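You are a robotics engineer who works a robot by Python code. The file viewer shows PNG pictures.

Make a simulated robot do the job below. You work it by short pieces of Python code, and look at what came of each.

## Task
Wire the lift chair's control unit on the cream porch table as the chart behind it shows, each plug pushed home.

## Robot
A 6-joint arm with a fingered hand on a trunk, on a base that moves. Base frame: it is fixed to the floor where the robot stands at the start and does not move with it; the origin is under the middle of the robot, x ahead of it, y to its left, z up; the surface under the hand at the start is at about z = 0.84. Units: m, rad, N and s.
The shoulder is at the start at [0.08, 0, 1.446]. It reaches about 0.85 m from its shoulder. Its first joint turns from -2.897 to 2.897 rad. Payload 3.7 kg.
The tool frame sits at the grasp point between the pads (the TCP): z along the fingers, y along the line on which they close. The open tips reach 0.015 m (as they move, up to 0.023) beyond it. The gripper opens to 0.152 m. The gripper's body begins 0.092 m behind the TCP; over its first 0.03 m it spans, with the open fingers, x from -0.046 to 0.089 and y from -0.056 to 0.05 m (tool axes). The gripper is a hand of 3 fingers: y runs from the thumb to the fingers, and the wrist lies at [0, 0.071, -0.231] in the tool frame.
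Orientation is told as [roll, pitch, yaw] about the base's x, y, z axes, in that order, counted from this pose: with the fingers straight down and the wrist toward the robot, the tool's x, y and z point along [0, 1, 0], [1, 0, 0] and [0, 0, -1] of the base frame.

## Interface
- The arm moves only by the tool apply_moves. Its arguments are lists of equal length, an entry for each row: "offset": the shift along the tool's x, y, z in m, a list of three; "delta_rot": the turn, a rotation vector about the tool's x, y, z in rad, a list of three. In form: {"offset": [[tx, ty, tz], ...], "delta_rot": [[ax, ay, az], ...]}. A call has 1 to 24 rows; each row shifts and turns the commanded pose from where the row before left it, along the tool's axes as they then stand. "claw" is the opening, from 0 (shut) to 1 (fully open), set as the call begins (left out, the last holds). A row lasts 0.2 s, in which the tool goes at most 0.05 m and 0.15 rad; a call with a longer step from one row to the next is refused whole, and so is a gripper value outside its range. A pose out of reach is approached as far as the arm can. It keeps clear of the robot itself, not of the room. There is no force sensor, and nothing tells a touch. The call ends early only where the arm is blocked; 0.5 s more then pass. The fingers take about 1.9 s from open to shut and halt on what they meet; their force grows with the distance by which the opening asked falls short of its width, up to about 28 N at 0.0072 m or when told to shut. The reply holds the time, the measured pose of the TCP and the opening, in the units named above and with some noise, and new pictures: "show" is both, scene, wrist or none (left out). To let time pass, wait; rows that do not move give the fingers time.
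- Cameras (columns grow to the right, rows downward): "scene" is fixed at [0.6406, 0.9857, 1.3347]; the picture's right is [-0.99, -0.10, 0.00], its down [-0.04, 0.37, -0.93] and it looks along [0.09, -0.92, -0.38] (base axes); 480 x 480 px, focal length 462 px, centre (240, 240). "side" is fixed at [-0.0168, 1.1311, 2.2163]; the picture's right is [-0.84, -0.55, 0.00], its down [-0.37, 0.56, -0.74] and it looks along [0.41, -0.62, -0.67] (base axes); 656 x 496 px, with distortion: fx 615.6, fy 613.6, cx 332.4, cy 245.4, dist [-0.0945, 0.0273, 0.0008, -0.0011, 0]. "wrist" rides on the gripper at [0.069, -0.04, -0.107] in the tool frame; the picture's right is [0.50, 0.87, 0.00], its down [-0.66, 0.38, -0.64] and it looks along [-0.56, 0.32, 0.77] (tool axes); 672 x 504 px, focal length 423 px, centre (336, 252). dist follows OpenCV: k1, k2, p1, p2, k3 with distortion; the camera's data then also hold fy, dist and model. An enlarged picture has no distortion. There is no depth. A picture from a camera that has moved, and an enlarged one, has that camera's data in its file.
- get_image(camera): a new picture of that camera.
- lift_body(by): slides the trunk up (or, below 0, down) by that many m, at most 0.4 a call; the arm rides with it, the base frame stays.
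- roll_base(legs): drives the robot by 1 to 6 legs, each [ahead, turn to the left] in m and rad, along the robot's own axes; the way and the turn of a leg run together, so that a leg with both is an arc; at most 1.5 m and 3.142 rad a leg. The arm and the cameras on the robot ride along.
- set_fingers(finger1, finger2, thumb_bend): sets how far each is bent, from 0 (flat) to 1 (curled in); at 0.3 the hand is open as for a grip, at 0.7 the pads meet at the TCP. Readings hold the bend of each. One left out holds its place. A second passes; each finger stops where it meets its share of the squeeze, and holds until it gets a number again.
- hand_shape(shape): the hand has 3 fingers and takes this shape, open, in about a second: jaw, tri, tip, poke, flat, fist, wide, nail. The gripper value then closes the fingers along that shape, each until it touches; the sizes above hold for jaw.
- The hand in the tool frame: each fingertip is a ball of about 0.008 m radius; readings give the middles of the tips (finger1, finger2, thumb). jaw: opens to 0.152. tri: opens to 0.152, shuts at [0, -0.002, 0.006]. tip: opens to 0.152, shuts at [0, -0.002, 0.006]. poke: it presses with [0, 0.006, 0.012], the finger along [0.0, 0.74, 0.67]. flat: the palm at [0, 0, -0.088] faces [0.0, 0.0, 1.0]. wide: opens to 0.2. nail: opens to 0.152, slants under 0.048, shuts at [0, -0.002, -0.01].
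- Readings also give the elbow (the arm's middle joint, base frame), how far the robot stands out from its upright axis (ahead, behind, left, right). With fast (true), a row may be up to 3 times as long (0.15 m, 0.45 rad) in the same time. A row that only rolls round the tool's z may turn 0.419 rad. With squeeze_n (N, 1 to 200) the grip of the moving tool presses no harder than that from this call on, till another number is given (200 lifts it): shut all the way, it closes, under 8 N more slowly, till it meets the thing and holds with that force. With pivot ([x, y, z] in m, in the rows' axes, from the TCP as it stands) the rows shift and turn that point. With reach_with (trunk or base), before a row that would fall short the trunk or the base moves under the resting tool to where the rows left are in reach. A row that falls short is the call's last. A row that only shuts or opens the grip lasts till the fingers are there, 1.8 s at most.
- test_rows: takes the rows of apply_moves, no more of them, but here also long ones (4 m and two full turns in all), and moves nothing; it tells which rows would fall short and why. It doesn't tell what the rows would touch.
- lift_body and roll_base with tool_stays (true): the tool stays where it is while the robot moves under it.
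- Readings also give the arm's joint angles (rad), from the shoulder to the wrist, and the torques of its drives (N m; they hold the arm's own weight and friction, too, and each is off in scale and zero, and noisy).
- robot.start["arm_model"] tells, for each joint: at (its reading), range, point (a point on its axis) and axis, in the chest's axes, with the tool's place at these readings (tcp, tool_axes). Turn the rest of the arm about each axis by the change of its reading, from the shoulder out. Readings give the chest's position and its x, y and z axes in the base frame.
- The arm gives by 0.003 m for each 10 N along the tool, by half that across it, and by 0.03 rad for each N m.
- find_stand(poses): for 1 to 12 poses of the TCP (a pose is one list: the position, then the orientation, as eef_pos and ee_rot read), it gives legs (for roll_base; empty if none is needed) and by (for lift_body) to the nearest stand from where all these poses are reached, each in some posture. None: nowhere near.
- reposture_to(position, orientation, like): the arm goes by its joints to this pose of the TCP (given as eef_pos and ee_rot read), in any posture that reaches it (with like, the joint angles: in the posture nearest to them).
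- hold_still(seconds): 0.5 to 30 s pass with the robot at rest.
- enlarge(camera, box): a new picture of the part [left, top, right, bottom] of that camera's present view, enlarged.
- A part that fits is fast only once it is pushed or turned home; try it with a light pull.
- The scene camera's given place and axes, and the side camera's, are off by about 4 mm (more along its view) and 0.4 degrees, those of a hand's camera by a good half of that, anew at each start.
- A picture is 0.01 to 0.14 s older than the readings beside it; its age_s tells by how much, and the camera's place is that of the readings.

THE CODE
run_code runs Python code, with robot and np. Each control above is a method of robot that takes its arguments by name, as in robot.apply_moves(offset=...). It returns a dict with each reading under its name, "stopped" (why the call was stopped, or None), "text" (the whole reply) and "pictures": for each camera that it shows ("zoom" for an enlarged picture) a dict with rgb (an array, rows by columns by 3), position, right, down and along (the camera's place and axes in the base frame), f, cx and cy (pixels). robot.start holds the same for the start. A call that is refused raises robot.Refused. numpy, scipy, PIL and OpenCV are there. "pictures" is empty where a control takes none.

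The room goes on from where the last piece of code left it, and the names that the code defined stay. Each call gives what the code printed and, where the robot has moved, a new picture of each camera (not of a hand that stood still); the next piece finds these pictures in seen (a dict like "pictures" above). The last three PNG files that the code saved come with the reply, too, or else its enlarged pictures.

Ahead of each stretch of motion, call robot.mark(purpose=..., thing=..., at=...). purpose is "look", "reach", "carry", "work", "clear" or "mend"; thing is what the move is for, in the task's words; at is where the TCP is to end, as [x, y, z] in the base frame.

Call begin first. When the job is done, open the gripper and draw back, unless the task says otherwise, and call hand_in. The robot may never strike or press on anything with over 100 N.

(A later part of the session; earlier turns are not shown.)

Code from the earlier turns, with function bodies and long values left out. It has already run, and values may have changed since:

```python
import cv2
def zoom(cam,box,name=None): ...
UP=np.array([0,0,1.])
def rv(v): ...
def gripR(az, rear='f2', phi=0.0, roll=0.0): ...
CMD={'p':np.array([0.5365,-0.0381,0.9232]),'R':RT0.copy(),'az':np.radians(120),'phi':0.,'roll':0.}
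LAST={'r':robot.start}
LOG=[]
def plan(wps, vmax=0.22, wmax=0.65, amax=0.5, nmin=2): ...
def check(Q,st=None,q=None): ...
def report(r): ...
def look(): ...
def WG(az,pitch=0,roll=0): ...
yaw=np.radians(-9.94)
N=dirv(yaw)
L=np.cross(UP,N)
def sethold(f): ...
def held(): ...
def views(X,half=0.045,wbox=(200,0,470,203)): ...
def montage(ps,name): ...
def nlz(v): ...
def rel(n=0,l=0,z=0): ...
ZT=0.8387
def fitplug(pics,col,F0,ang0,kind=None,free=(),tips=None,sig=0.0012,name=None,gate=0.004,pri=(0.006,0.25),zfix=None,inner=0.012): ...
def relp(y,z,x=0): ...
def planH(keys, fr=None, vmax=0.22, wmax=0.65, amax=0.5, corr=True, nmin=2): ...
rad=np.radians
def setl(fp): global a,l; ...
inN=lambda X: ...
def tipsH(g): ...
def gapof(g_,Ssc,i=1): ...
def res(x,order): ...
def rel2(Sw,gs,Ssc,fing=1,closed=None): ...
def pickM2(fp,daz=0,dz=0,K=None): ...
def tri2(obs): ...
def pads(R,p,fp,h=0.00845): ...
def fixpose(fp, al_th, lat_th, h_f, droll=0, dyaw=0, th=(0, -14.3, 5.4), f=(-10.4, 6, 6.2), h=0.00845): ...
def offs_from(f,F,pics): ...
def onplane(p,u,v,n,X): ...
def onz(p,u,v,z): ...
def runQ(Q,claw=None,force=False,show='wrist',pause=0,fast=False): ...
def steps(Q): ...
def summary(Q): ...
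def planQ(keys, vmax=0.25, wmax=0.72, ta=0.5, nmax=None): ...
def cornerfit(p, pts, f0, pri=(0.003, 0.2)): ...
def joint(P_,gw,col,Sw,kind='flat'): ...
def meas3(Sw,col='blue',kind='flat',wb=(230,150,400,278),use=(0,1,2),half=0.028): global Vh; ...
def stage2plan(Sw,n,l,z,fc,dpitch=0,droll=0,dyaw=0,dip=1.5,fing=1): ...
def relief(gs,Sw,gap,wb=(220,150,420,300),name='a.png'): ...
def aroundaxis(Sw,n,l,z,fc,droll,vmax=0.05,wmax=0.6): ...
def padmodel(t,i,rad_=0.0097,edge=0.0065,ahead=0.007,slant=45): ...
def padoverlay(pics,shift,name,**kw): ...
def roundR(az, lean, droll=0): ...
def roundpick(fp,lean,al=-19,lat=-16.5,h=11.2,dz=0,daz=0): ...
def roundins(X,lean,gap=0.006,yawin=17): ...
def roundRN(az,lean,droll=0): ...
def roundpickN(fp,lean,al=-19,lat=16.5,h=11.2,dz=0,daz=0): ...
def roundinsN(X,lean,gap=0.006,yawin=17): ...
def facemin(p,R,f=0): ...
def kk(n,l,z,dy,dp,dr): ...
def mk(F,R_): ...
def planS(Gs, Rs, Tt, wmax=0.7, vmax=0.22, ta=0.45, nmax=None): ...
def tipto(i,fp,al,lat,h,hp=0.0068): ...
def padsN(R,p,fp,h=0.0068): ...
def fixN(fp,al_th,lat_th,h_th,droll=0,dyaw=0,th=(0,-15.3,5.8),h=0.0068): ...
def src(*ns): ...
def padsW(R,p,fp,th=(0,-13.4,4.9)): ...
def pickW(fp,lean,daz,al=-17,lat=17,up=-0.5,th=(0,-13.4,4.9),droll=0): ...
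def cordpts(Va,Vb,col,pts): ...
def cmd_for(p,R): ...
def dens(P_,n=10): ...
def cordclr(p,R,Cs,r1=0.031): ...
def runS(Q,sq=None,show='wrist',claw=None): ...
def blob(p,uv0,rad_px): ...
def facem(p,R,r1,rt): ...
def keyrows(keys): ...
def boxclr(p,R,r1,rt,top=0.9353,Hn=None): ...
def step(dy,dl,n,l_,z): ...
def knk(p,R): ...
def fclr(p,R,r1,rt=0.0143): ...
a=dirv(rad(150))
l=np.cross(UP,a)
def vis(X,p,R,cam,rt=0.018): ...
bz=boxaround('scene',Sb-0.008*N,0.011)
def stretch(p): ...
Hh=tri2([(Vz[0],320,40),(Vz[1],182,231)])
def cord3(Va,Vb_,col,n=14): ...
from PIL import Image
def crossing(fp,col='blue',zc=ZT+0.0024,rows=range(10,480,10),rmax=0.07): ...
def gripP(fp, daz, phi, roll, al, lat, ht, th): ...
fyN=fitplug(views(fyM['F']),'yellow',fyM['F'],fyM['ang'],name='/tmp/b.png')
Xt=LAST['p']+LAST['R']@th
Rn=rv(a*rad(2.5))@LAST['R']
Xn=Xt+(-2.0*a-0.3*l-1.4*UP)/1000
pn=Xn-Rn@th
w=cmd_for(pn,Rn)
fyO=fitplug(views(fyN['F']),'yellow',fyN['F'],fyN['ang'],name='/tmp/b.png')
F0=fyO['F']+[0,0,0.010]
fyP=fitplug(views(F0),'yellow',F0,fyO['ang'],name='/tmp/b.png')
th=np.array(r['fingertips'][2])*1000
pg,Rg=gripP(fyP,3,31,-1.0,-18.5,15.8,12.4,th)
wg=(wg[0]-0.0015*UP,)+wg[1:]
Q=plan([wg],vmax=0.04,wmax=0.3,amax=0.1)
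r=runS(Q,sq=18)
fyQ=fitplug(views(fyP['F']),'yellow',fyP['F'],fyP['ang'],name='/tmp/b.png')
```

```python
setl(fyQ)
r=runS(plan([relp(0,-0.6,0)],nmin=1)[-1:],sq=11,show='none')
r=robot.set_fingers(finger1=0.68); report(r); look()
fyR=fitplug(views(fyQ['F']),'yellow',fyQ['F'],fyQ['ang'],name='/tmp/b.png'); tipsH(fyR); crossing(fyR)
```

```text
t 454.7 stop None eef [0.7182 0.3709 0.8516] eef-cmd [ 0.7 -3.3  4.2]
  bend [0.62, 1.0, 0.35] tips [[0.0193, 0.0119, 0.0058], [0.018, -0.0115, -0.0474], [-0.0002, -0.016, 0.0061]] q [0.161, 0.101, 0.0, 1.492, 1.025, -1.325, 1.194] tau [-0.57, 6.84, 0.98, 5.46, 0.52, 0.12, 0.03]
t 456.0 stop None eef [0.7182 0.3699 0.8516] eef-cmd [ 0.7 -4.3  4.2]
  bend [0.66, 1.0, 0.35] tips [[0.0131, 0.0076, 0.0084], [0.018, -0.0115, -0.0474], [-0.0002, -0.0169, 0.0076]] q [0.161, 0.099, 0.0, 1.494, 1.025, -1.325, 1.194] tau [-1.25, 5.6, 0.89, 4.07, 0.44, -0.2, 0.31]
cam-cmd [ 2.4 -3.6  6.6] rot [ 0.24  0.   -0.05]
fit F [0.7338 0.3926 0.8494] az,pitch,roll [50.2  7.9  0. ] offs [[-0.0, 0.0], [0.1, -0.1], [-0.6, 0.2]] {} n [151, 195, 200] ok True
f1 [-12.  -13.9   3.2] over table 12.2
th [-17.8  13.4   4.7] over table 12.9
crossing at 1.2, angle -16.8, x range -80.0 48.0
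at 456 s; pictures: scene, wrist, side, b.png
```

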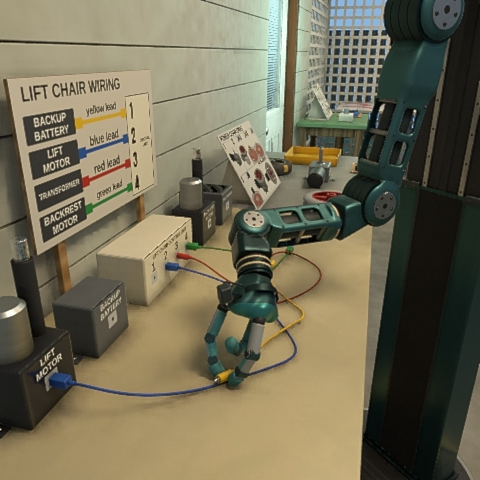

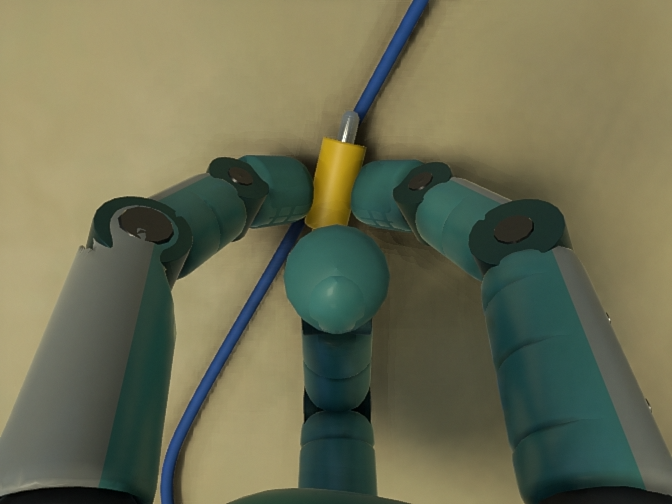

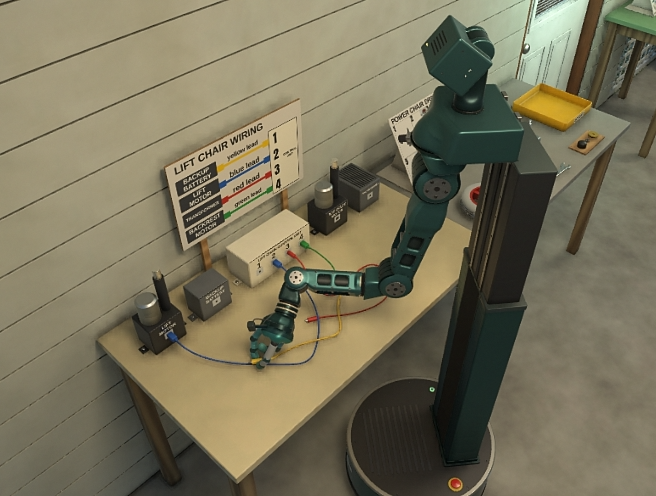

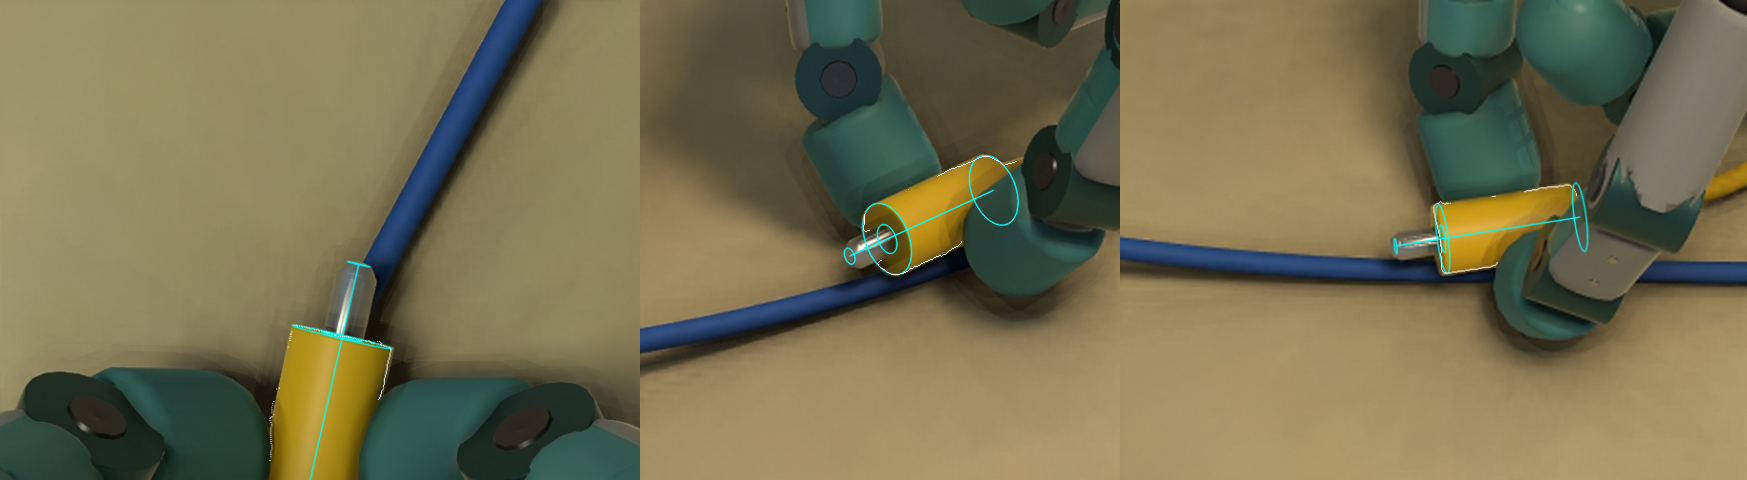

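```python
robot.mark(purpose='carry',thing='yellow lead plug',at=relp(0,12,0)[0].tolist())
r=runS(plan([relp(0,12,0)],vmax=0.05,amax=0.15))
F0=fyR['F']+[0,0,0.008]
fyS=fitplug(views(F0),'yellow',F0,fyR['ang'],name='/tmp/b.png'); tipsH(fyS); crossing(fyS)
```

```text
t 457.2 stop None eef [0.7175 0.3704 0.8635] cam-cmd [ 0.3 -3.9  3.8] mm rot [0.16 0.24 0.08] deg eef-cmd [ 0.  -3.8  4.1]
  bend [0.68, 1.0, 0.35] tips [[0.0112, 0.006, 0.0062], [0.018, -0.0115, -0.0474], [0.0007, -0.0193, 0.0065]] q [0.161, 0.096, 0.0, 1.539, 1.014, -1.347, 1.232] tau [-0.25, 7.97, 1.27, 5.26, 0.63, 0.13, -0.08]
fit F [0.7318 0.3915 0.8591] az,pitch,roll [45.2  6.7 -0. ] offs [[0.0, -0.0], [0.7, 0.2], [-0.0, 0.1]] {} n [148, 176, 190] ok True
f1 [-12.8 -12.5   3.8] over table 22.7
th [-17.9  14.3   5.6] over table 23.9
crossing at 5.7, angle -11.9, x range -84.0 52.0
at 457 s; pictures: scene, wrist, side, b.png
```

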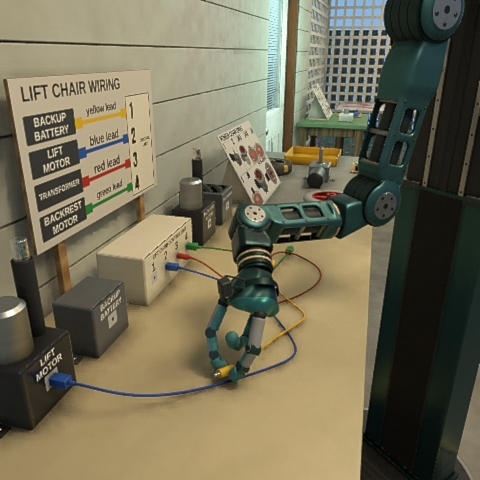

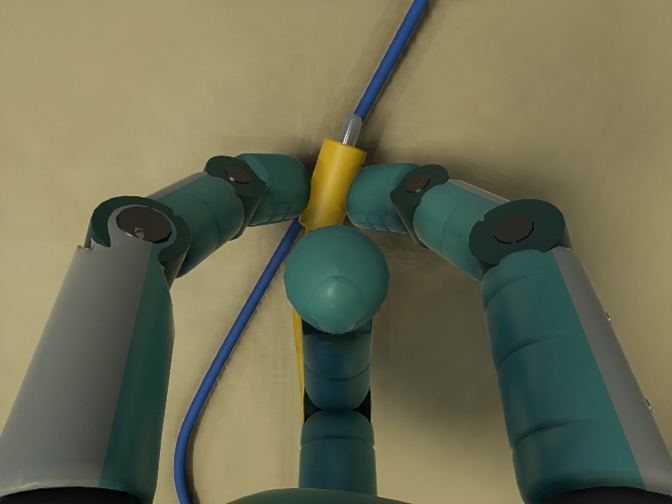

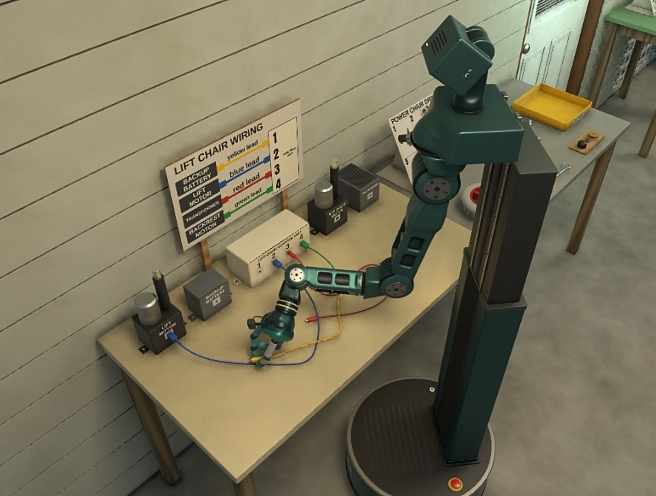

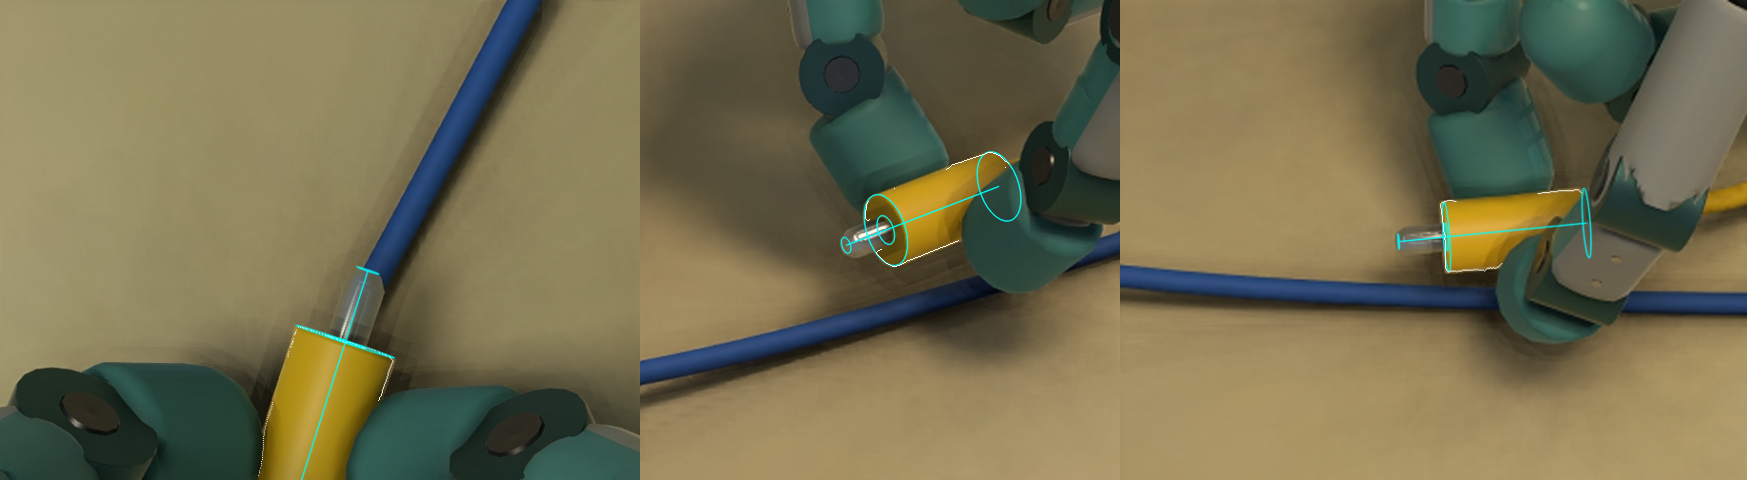

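```python
sethold(fyS)
for da in (0,-3):
  for pi in (0,3):
    for dep in (4.5,):
        Q=keyrows([(Hh+dep/1000*N,yaw+rad(da),rad(pi))]); k=Q[0]; R=gripR(k[3],'f2',k[4],k[5]); d=LAST['p']-CMD['p']
        print(da,pi,dep,fclr(k[:3]+d,R,0.0127,0.0193),np.degrees(k[3:]).round(1),check(Q))
Tg=Hh-0.008*N
Q=planH([(np.array([0.80,0.375,0.872]),rad(30),rad(6),0),(Tg-0.035*N+0.008*L-0.002*UP,yaw+rad(9),rad(3),0),(Tg,yaw-rad(2),rad(2),0)],vmax=0.16,wmax=0.6,amax=0.35); summary(Q)
```

```text
0 0 4.5 [2.5, 13.0] [367.8  24.7   1.1] {'n': 1, 'margin': 0.935, 'err': 0.0, 'jump': 0.83, 'q': array([ 0.25,  0.35,  1.34,  0.52, -0.82,  2.07])}
0 3 4.5 [3.6, 13.3] [367.8  27.6   0.2] {'n': 1, 'margin': 0.961, 'err': 0.0, 'jump': 0.81, 'q': array([ 0.23,  0.32,  1.35,  0.51, -0.77,  2.04])}
-3 0 4.5 [3.9, 12.1] [364.8  24.8   1.1] {'n': 1, 'margin': 0.845, 'err': 0.0, 'jump': 0.92, 'q': array([ 0.23,  0.35,  1.34,  0.45, -0.79,  2.16])}
-3 3 4.5 [5.0, 12.4] [364.8  27.6   0.2] {'n': 1, 'margin': 0.863, 'err': 0.0, 'jump': 0.91, 'q': array([ 0.21,  0.32,  1.35,  0.43, -0.74,  2.14])}
11 {'n': 11, 'margin': 0.686, 'err': 0.0, 'jump': 0.13, 'q': array([ 0.2 ,  0.3 ,  1.4 ,  0.44, -0.77,  2.15])} max step (np.float64(0.0243), np.float64(0.116))
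low [56. 60. 65. 70. 74. 78. 82. 85. 87. 88. 88.]
face [192. 179. 161. 136. 113.  90.  67.  44.  22.   8.   4.]
j2 min 0.11 j6 min -1.32
every row is in reach
fingertips at the
at 457 s; pictures: scene, wrist, side
```

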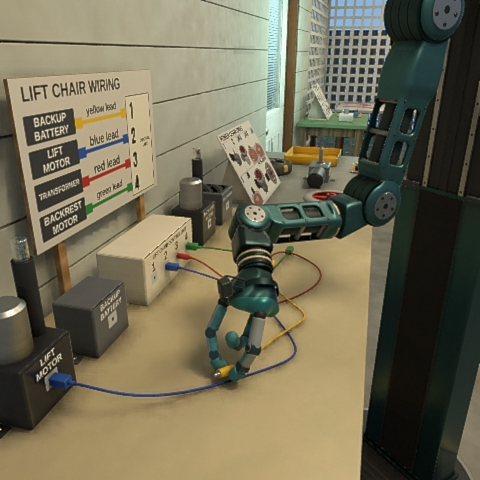

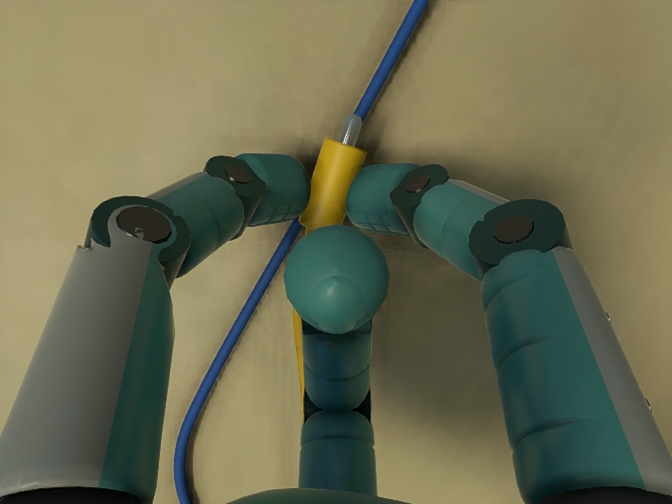

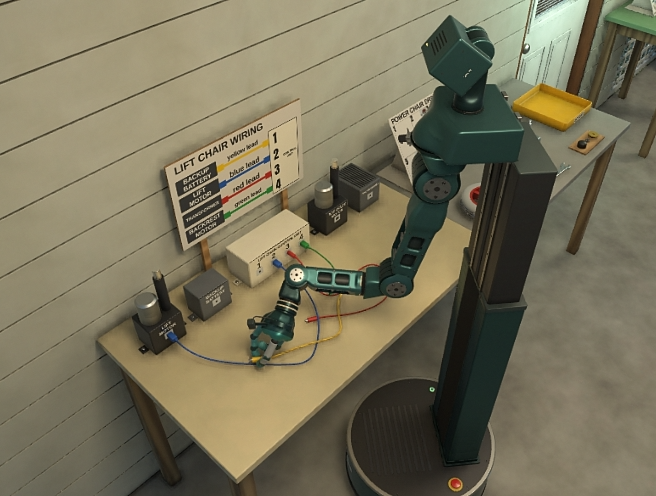

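```python
robot.mark(purpose='carry',thing='yellow lead plug',at=Q[-1,:3].tolist())
r=runS(Q); REF=LOG[-1]
F,ang=held()
Vw=zoom('wrist',(280,60,413,160)); Vs=zoom('scene',bz); V=views(F)
montage([Vw,Vs],'/tmp/a.png')
fyT=fitplug(V,'yellow',F,ang,name='/tmp/b.png'); tipsH(fyT); print('tip-Hh',nlz(fyT['tip']-Hh))
```

```text
t 459.9 stop None eef [0.8933 0.3031 0.8932] cam-cmd [ 1.  -4.3  3.3] mm rot [ 0.14  0.36 -0.03] deg eef-cmd [-0.  -3.3  2.4]
  bend [0.68, 1.0, 0.35] tips [[0.0112, 0.006, 0.0062], [0.018, -0.0115, -0.0474], [0.0007, -0.0193, 0.0065]] q [0.208, 0.288, 0.0, 1.424, 0.436, -0.791, 2.159] tau [0.0, 10.89, 0.96, 5.65, 0.2, 0.82, 0.06]
fit F [0.9191 0.3023 0.8866] az,pitch,roll [-10.5   2.1  -0. ] offs [[0.0, 0.0], [0.1, 0.7], [-1.4, -0.3]] {} n [255, 131, 128] ok True
f1 [-12.7 -12.6   5.3] over table 52.7
th [-17.1  14.4   7.1] over table 54.4
tip-Hh [-7.5219  0.3558 -2.0697]
at 460 s; pictures: scene, wrist, side, a.png, b.png
```

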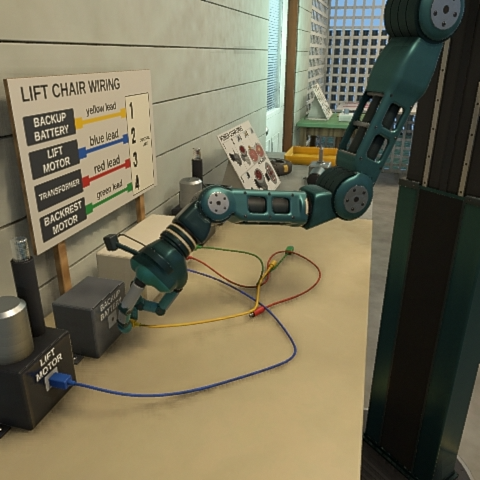

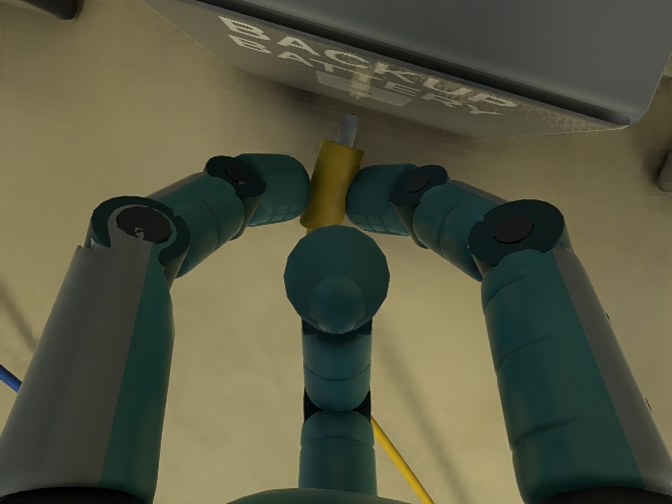

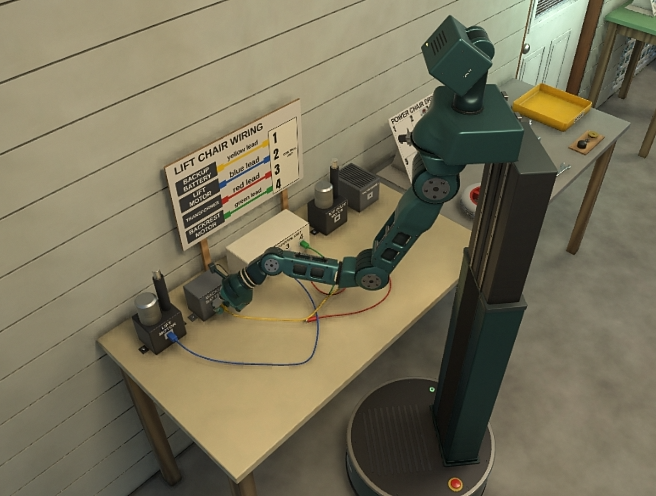

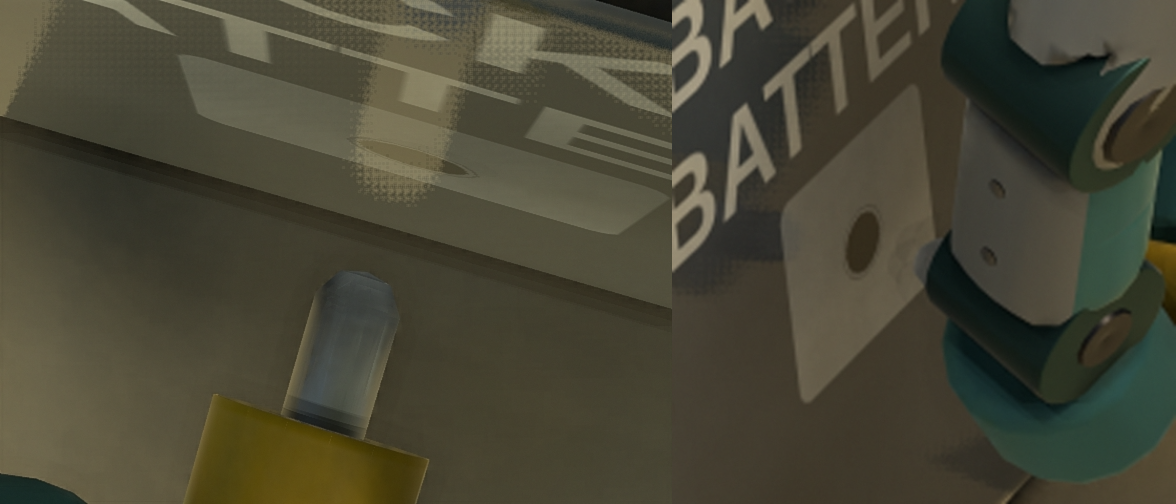

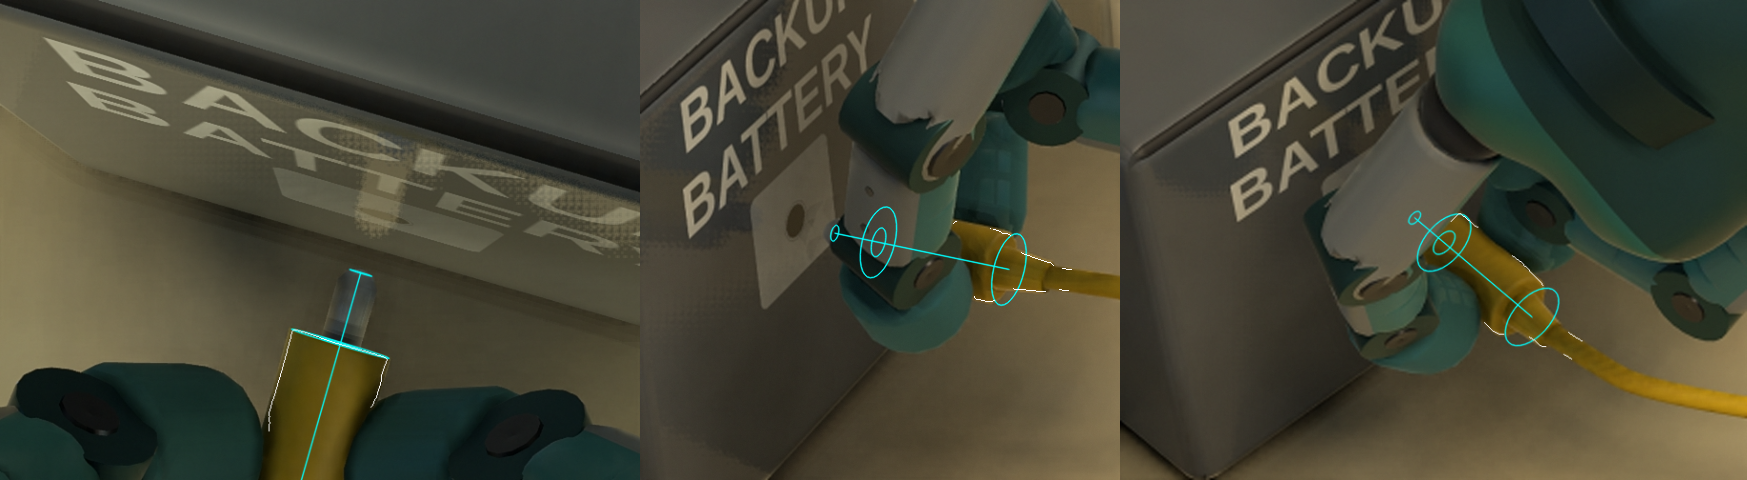

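```python
Image.fromarray(np.hstack([cv2.resize(stretch(Vw)[100:400,250:550],(750,750),interpolation=cv2.INTER_CUBIC),cv2.resize(stretch(Vs)[160:310,140:290],(750,750),interpolation=cv2.INTER_CUBIC)])).save('/tmp/a.png')
H_=tri2([(Vw,416,158),(Vs,181,230.5)]); T_=tri2([(Vw,353,272),(Vs,233,250.5)]); print(H_,T_,nlz(T_-H_),nlz(T_-fyT['tip']),nlz(H_-Hh))
print(robot.get_image(camera='wrist')['text'])
```

```text
[0.936  0.2985 0.8888] [0.9291 0.3015 0.8886] [-7.352   1.7902 -0.2096] [0.597  1.1176 1.7119] [ 0.4271 -0.3168 -0.1482]
taken
at 460 s; pictures: a.png
```

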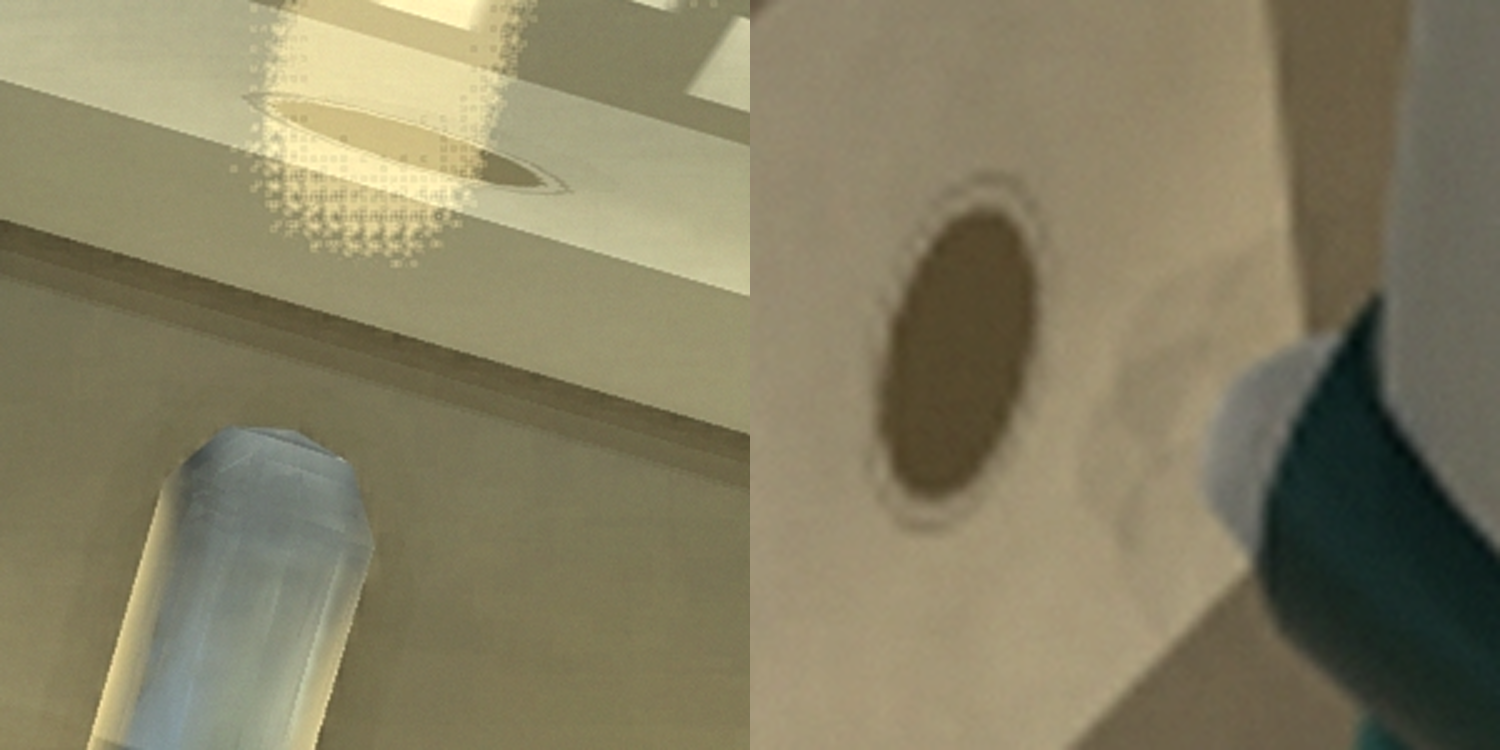

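```python
H_=tri2([(Vw,413.2,157.2),(Vs,181.4,230.4)]); T_=tri2([(Vw,366,276.8),(Vs,236.6,250.4)]); print(H_,T_,nlz(T_-H_),nlz(T_-fyT['tip']),nlz(H_-Hh))
g=dict(fyT); g['F']=fyT['F']+(T_-fyT['tip']); tipsH(g)
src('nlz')
```

```text
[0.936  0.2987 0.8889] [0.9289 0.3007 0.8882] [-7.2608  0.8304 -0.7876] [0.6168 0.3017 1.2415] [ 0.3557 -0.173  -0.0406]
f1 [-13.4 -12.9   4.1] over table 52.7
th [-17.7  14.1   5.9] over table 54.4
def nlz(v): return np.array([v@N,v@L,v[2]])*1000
at 460 s; pictures: none, as the robot has not moved
```

```python
sethold(g)
robot.mark(purpose='work',thing='yellow lead plug',at=rel(12,-0.8,0.8)[0].tolist())
r=runS(plan([rel(3.5,-0.8,0.8),rel(6.3,-0.8,0.8)],vmax=0.015,amax=0.05)); REF=LOG[-1]
Vw=zoom('wrist',(305,55,405,130)); Vs=zoom('scene',bz)
Image.fromarray(np.hstack([stretch(Vw),cv2.resize(stretch(Vs)[140:308,120:288],(504,504),interpolation=cv2.INTER_CUBIC)])).save('/tmp/a.png')
F,ang=held(); print(nlz(F+WG(*ang)[:,0]*0.0094-H_))
```

```text
t 461.2 stop None eef [0.8984 0.3005 0.8941] cam-cmd [-0.  -3.6  3.5] mm rot [ 0.11  0.45 -0.19] deg eef-cmd [-1.  -4.   2.5]
  bend [0.68, 1.0, 0.35] tips [[0.0101, 0.0058, 0.006], [0.018, -0.0115, -0.0474], [0.0003, -0.016, 0.0061]] q [0.22, 0.302, 0.0, 1.41, 0.45, -0.794, 2.143] tau [-1.0, 11.21, 1.06, 6.1, 0.08, 0.76, -0.02]
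[-2.0336  0.4284  0.0967]
at 461 s; pictures: scene, wrist, side, a.png
```

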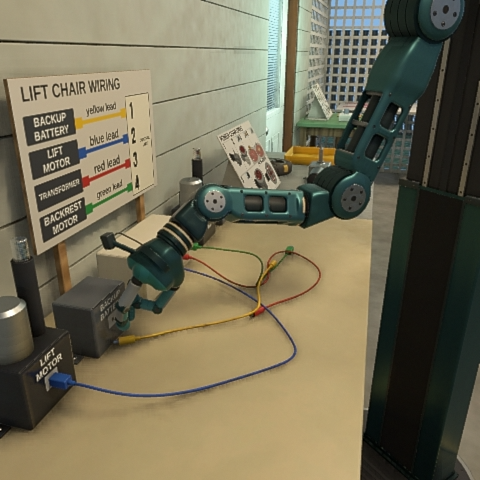

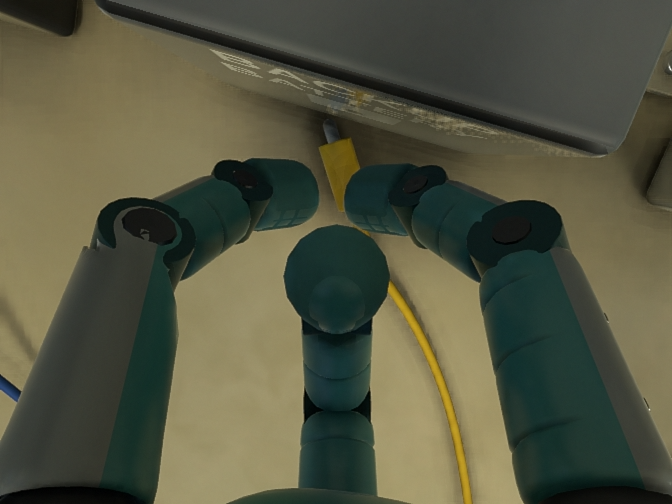

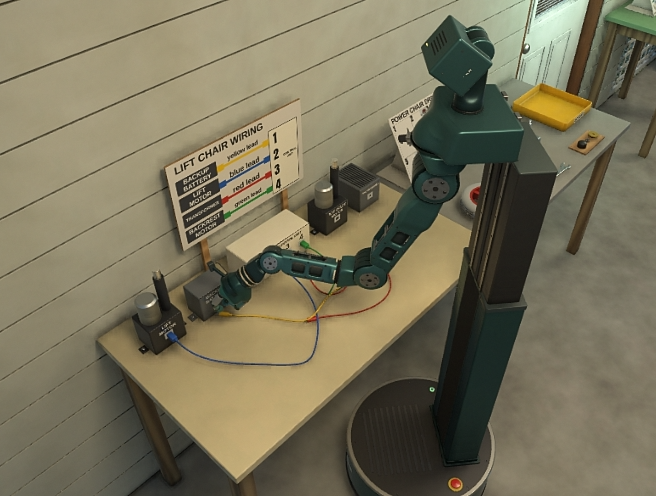

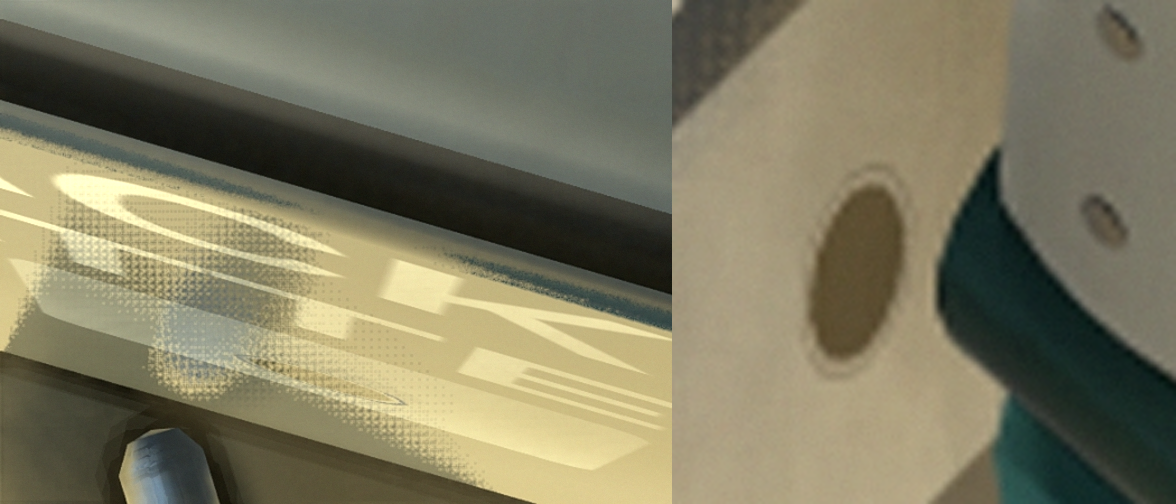

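```python
pw=look(); X=onz(pw,337,140,ZT+0.0068); X2=onz(pw,352,205,ZT+0.0068); az0=np.arctan2(*(X-X2)[[1,0]]); print(X,np.degrees(az0))
fyU=fitplug(views(X,wbox=(230,70,450,235)),'yellow',X,[az0,0,0],name='/tmp/b.png'); print('tip to face',nlz(fyU['tip']-Hh),'F',nlz(fyU['F']-Hh))
th=np.array([0,-16,6.1])
for daz,phi in ((2,28),(2,32),(-6,30)):
    pg,Rg=gripP(fyU,daz,phi,-1.5,-21,15.5,12.2,th); wg=cmd_for(pg,Rg); print(daz,phi,fclr(pg,Rg,0.023,0.016),check(np.array([np.r_[wg[0],wg[1:]]])))
```

```text
cam-cmd [-0.  -3.6  3.5] rot [ 0.11  0.45 -0.19]
[0.9261 0.3039 0.8455] 19.072659443999658
fit F [0.9254 0.3048 0.8472] az,pitch,roll [23.1  0.   0. ] offs [[-0.0, -0.0], [1.8, -0.8], [0.5, 0.6]] {} n [137, 171, 146] ok True
tip to face [ -3.2325   9.2007 -41.7695] F [-11.1098   4.0716 -41.7766]
2 28 [-2.8, 27.3] {'n': 1, 'margin': 1.11, 'err': 0.0, 'jump': 0.68, 'q': array([ 0.33,  0.34,  1.17,  0.88, -0.9 ,  1.47])}
2 32 [-1.7, 27.3] {'n': 1, 'margin': 1.145, 'err': 0.0, 'jump': 0.78, 'q': array([ 0.33,  0.31,  1.18,  0.95, -0.85,  1.37])}
-6 30 [3.4, 27.0] {'n': 1, 'margin': 1.191, 'err': 0.0, 'jump': 0.53, 'q': array([ 0.28,  0.29,  1.23,  0.79, -0.74,  1.62])}
at 461 s; pictures: b.png
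```

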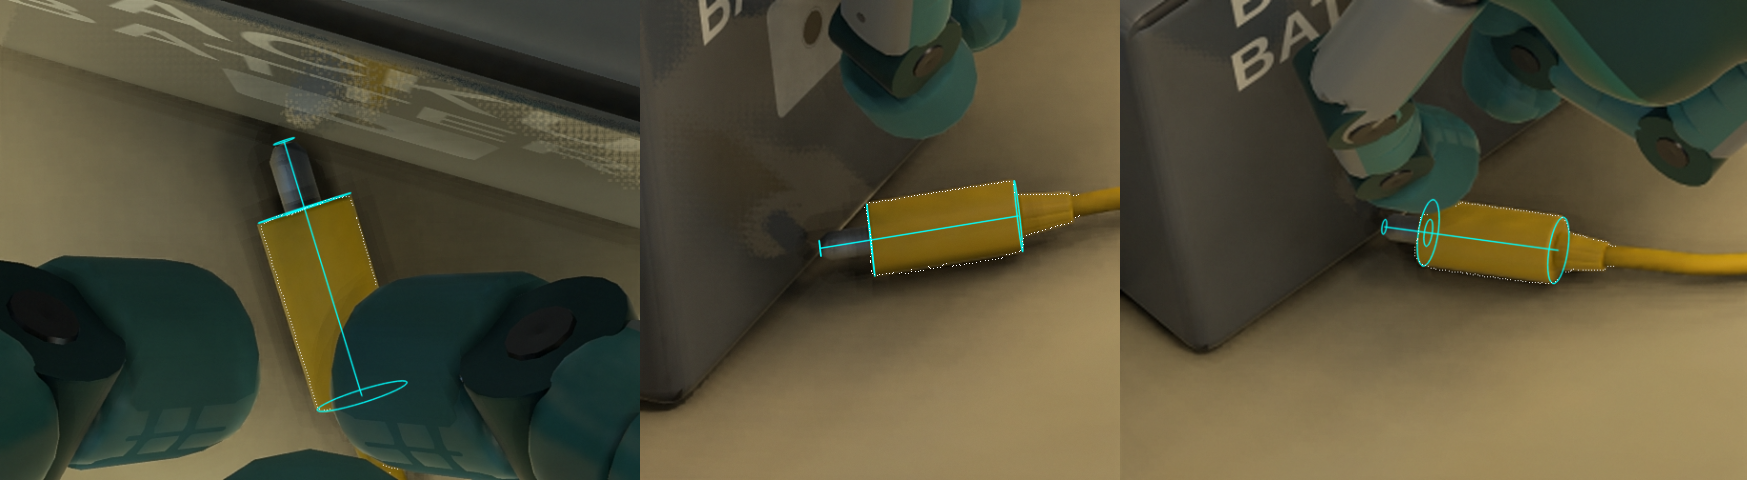

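```python
for daz,phi,al in ((-12,30,-18),(-12,30,-19),(-15,30,-18),(-10,32,-19.5)):
    pg,Rg=gripP(fyU,daz,phi,-1.5,al,15.2,13.0,th); wg=cmd_for(pg,Rg); print(daz,phi,al,fclr(pg,Rg,0.023,0.016)); 
    for nm,t in (('th',th),('f23',[19.9,11.5,6.2]),('f16',[13.9,8,6.5])): print('   ',nm,(fyU['W'].T@(pg+Rg@np.array(t)/1000-fyU['F'])*1000).round(1),'table %.1f'%(((pg+Rg@np.array(t)/1000)[2]-ZT)*1000))
```

```text
-12 30 -18 [5.2, 24.2]
    th [-18.   15.2   4.5] table 13.0
    f23 [-22.  -18.4   7. ] table 15.5
    f16 [-23.5 -12.    4.9] table 13.4
-12 30 -19 [6.0, 25.0]
    th [-19.   15.2   4.5] table 13.0
    f23 [-23.  -18.4   7. ] table 15.5
    f16 [-24.5 -12.    4.9] table 13.4
-15 30 -18 [7.5, 24.1]
    th [-18.   15.2   4.5] table 13.0
    f23 [-23.8 -18.2   7. ] table 15.5
    f16 [-24.9 -11.6   4.9] table 13.4
-10 32 -19.5 [5.6, 25.5]
    th [-19.5  15.2   4.5] table 13.0
    f23 [-22.4 -18.5   7.2] table 15.6
    f16 [-24.1 -12.2   4.9] table 13.4
at 461 s; pictures: none, as the robot has not moved
```

```python
pg,Rg=gripP(fyU,-12,30,-1.0,-17.3,15.4,12.9,th); wg=cmd_for(pg,Rg); wg=(wg[0]-0.0012*UP,)+wg[1:]
robot.mark(purpose='mend',thing='yellow lead plug',at=wg[0].tolist())
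r=robot.set_fingers(finger1=0.63); report(r)
Q=plan([(wg[0]+UP*0.017-0.001*N,)+wg[1:],wg],vmax=0.06,wmax=0.3,amax=0.15); summary(Q)
r=runS(Q,sq=7)
th=np.array(r['fingertips'][2])*1000
fyV=fitplug(views(fyU['F']),'yellow',fyU['F'],fyU['ang'],name='/tmp/b.png'); tipsH(fyV); padsW(LAST['R'],LAST['p'],fyV,th=th)
```

```text
t 462.1 stop None eef [0.8983 0.3005 0.894 ] eef-cmd [-1.1 -4.   2.4]
  bend [0.63, 1.0, 0.35] tips [[0.0184, 0.0105, 0.0066], [0.018, -0.0115, -0.0474], [0.0003, -0.016, 0.0061]] q [0.218, 0.302, 0.0, 1.41, 0.449, -0.794, 2.143] tau [-0.46, 10.97, 1.22, 5.98, 0.11, 0.7, -0.02]
6 {'n': 6, 'margin': 0.9, 'err': 0.0, 'jump': 0.12, 'q': array([ 0.24,  0.29,  1.23,  0.68, -0.64,  1.78])} max step (np.float64(0.0117), np.float64(0.053))
low [86. 79. 67. 56. 47. 44.]
face [-1.  4. 11. 12. 11. 11.]
j2 min 0.28 j6 min -0.77
every row is in reach
fingertips at the 
t 463.6 stop None eef [0.8951 0.2969 0.8522] cam-cmd [ 1.5 -3.2  4.6] mm rot [0.26 0.3  0.14] deg eef-cmd [-1.2 -3.4  3.7]
  bend [0.63, 1.0, 0.68] tips [[0.0189, 0.0111, 0.0061], [0.018, -0.0115, -0.0474], [-0.0001, -0.0142, 0.006]] q [0.241, 0.272, 0.0, 1.262, 0.672, -0.66, 1.796] tau [0.56, 9.6, 1.2, 4.99, 0.12, 0.54, -0.02]
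fit F [0.9275 0.3037 0.8457] az,pitch,roll [22.7 -0.1  0. ] offs [[-0.0, -0.0], [0.5, -0.2], [-0.6, 0.2]] {} n [154, 258, 190] ok True
f1 [-21.5 -15.7   7.8] over table 14.8
th [-18.6  15.7   5.5] over table 12.5
th now [-18.6  15.7   5.5]
th shut [-16.   18.2   5.6]
f1 r27 [-20.  -20.4   9.1]
f1 r20 [-21.8 -13.9   7.3]
f1 r11 [-24.1  -5.5   4.9]
at 464 s; pictures: scene, wrist, side, b.png
```

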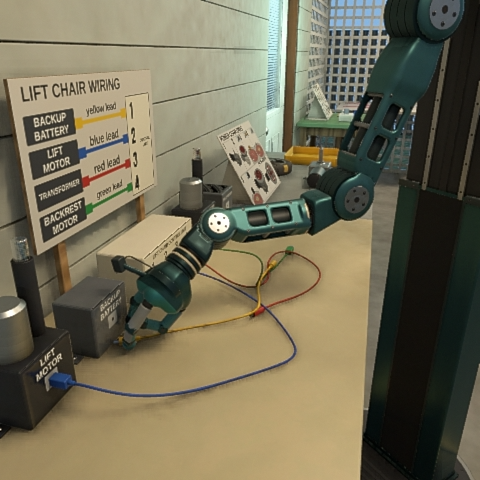

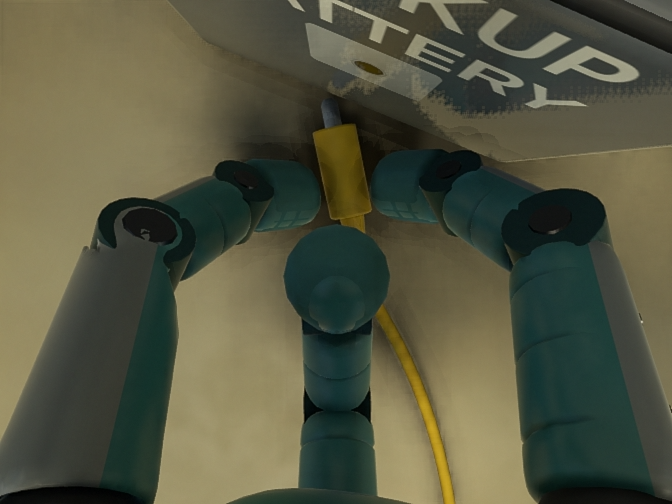

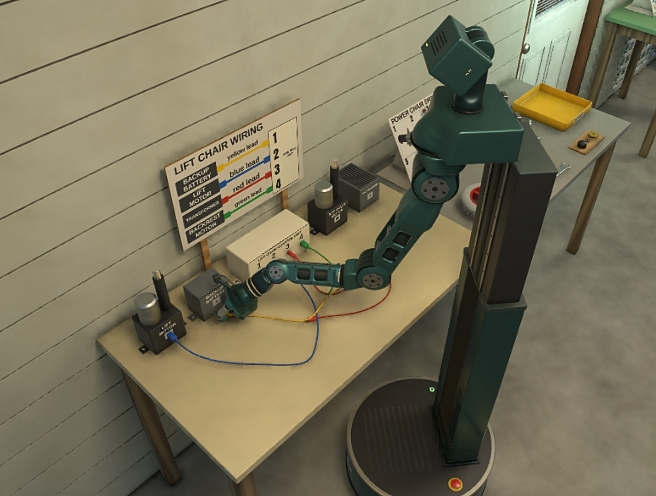

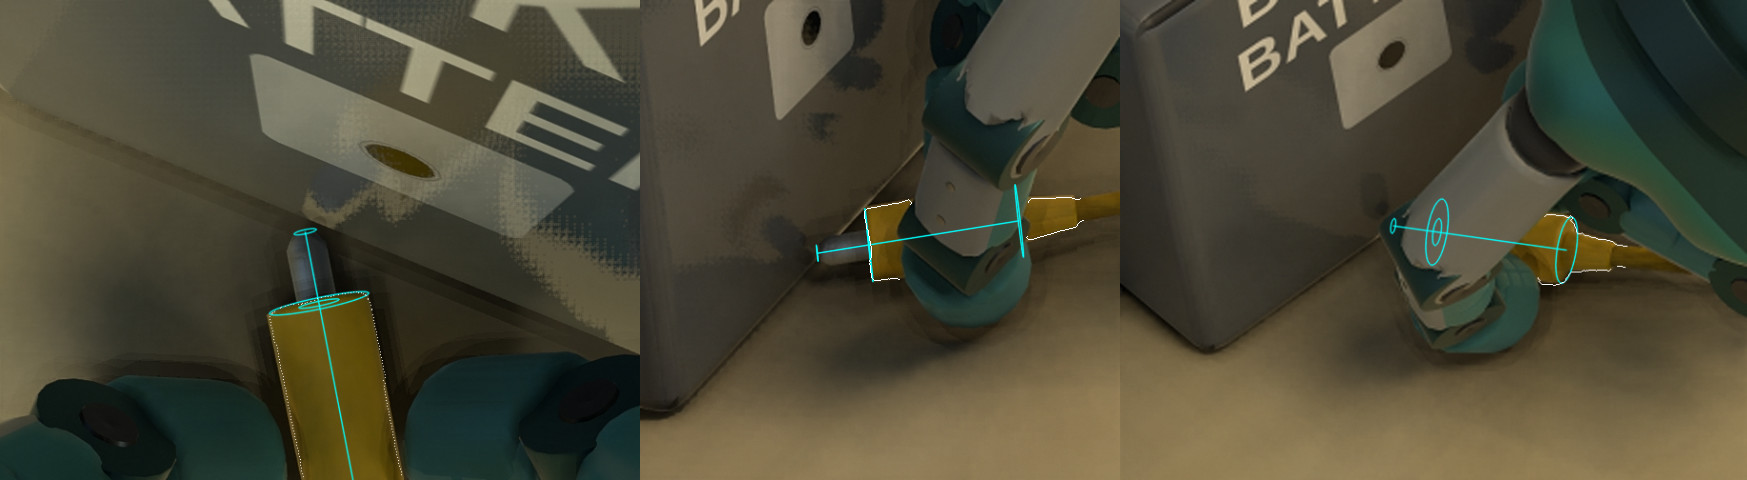

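```python
r=robot.set_fingers(finger1=0.675); report(r)
robot.mark(purpose='mend',thing='yellow lead plug',at=rel(-3,0,10)[0].tolist())
r=runS(plan([rel(-0.5,0,5),rel(-3,0,10)],vmax=0.05,amax=0.12))
F0=fyV['F']+[0,0,0.006]-0.003*N
fyW=fitplug(views(F0),'yellow',F0,fyV['ang']-[rad(8),0,0],name='/tmp/b.png'); tipsH(fyW)
```

```text
t 464.8 stop None eef [0.8949 0.2964 0.8523] eef-cmd [-1.4 -3.9  3.8]
  bend [0.65, 1.0, 0.35] tips [[0.015, 0.0081, 0.0068], [0.018, -0.0115, -0.0474], [0.0002, -0.016, 0.0059]] q [0.241, 0.272, 0.0, 1.264, 0.672, -0.661, 1.796] tau [-0.48, 8.98, 1.1, 4.59, 0.03, 0.31, 0.1]
t 465.9 stop None eef [0.8925 0.2967 0.8606] cam-cmd [ 2.  -4.7  2. ] mm rot [0.27 0.39 0.22] deg eef-cmd [-0.9 -4.2  2.1]
  bend [0.66, 1.0, 0.35] tips [[0.0131, 0.0077, 0.0074], [0.018, -0.0115, -0.0474], [0.0005, -0.0178, 0.0069]] q [0.239, 0.262, 0.0, 1.312, 0.639, -0.693, 1.838] tau [-0.22, 10.54, 0.82, 6.23, 0.15, 0.75, 0.05]
fit F [0.9246 0.3045 0.853 ] az,pitch,roll [16.6  2.4  0. ] offs [[-0.0, -0.0], [0.9, 0.1], [0.1, 0.4]] {} n [167, 248, 179] ok True
f1 [-21.2 -13.7   5.9] over table 19.3
th [-17.3  14.4   6.7] over table 20.3
at 466 s; pictures: scene, wrist, side, b.png
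```

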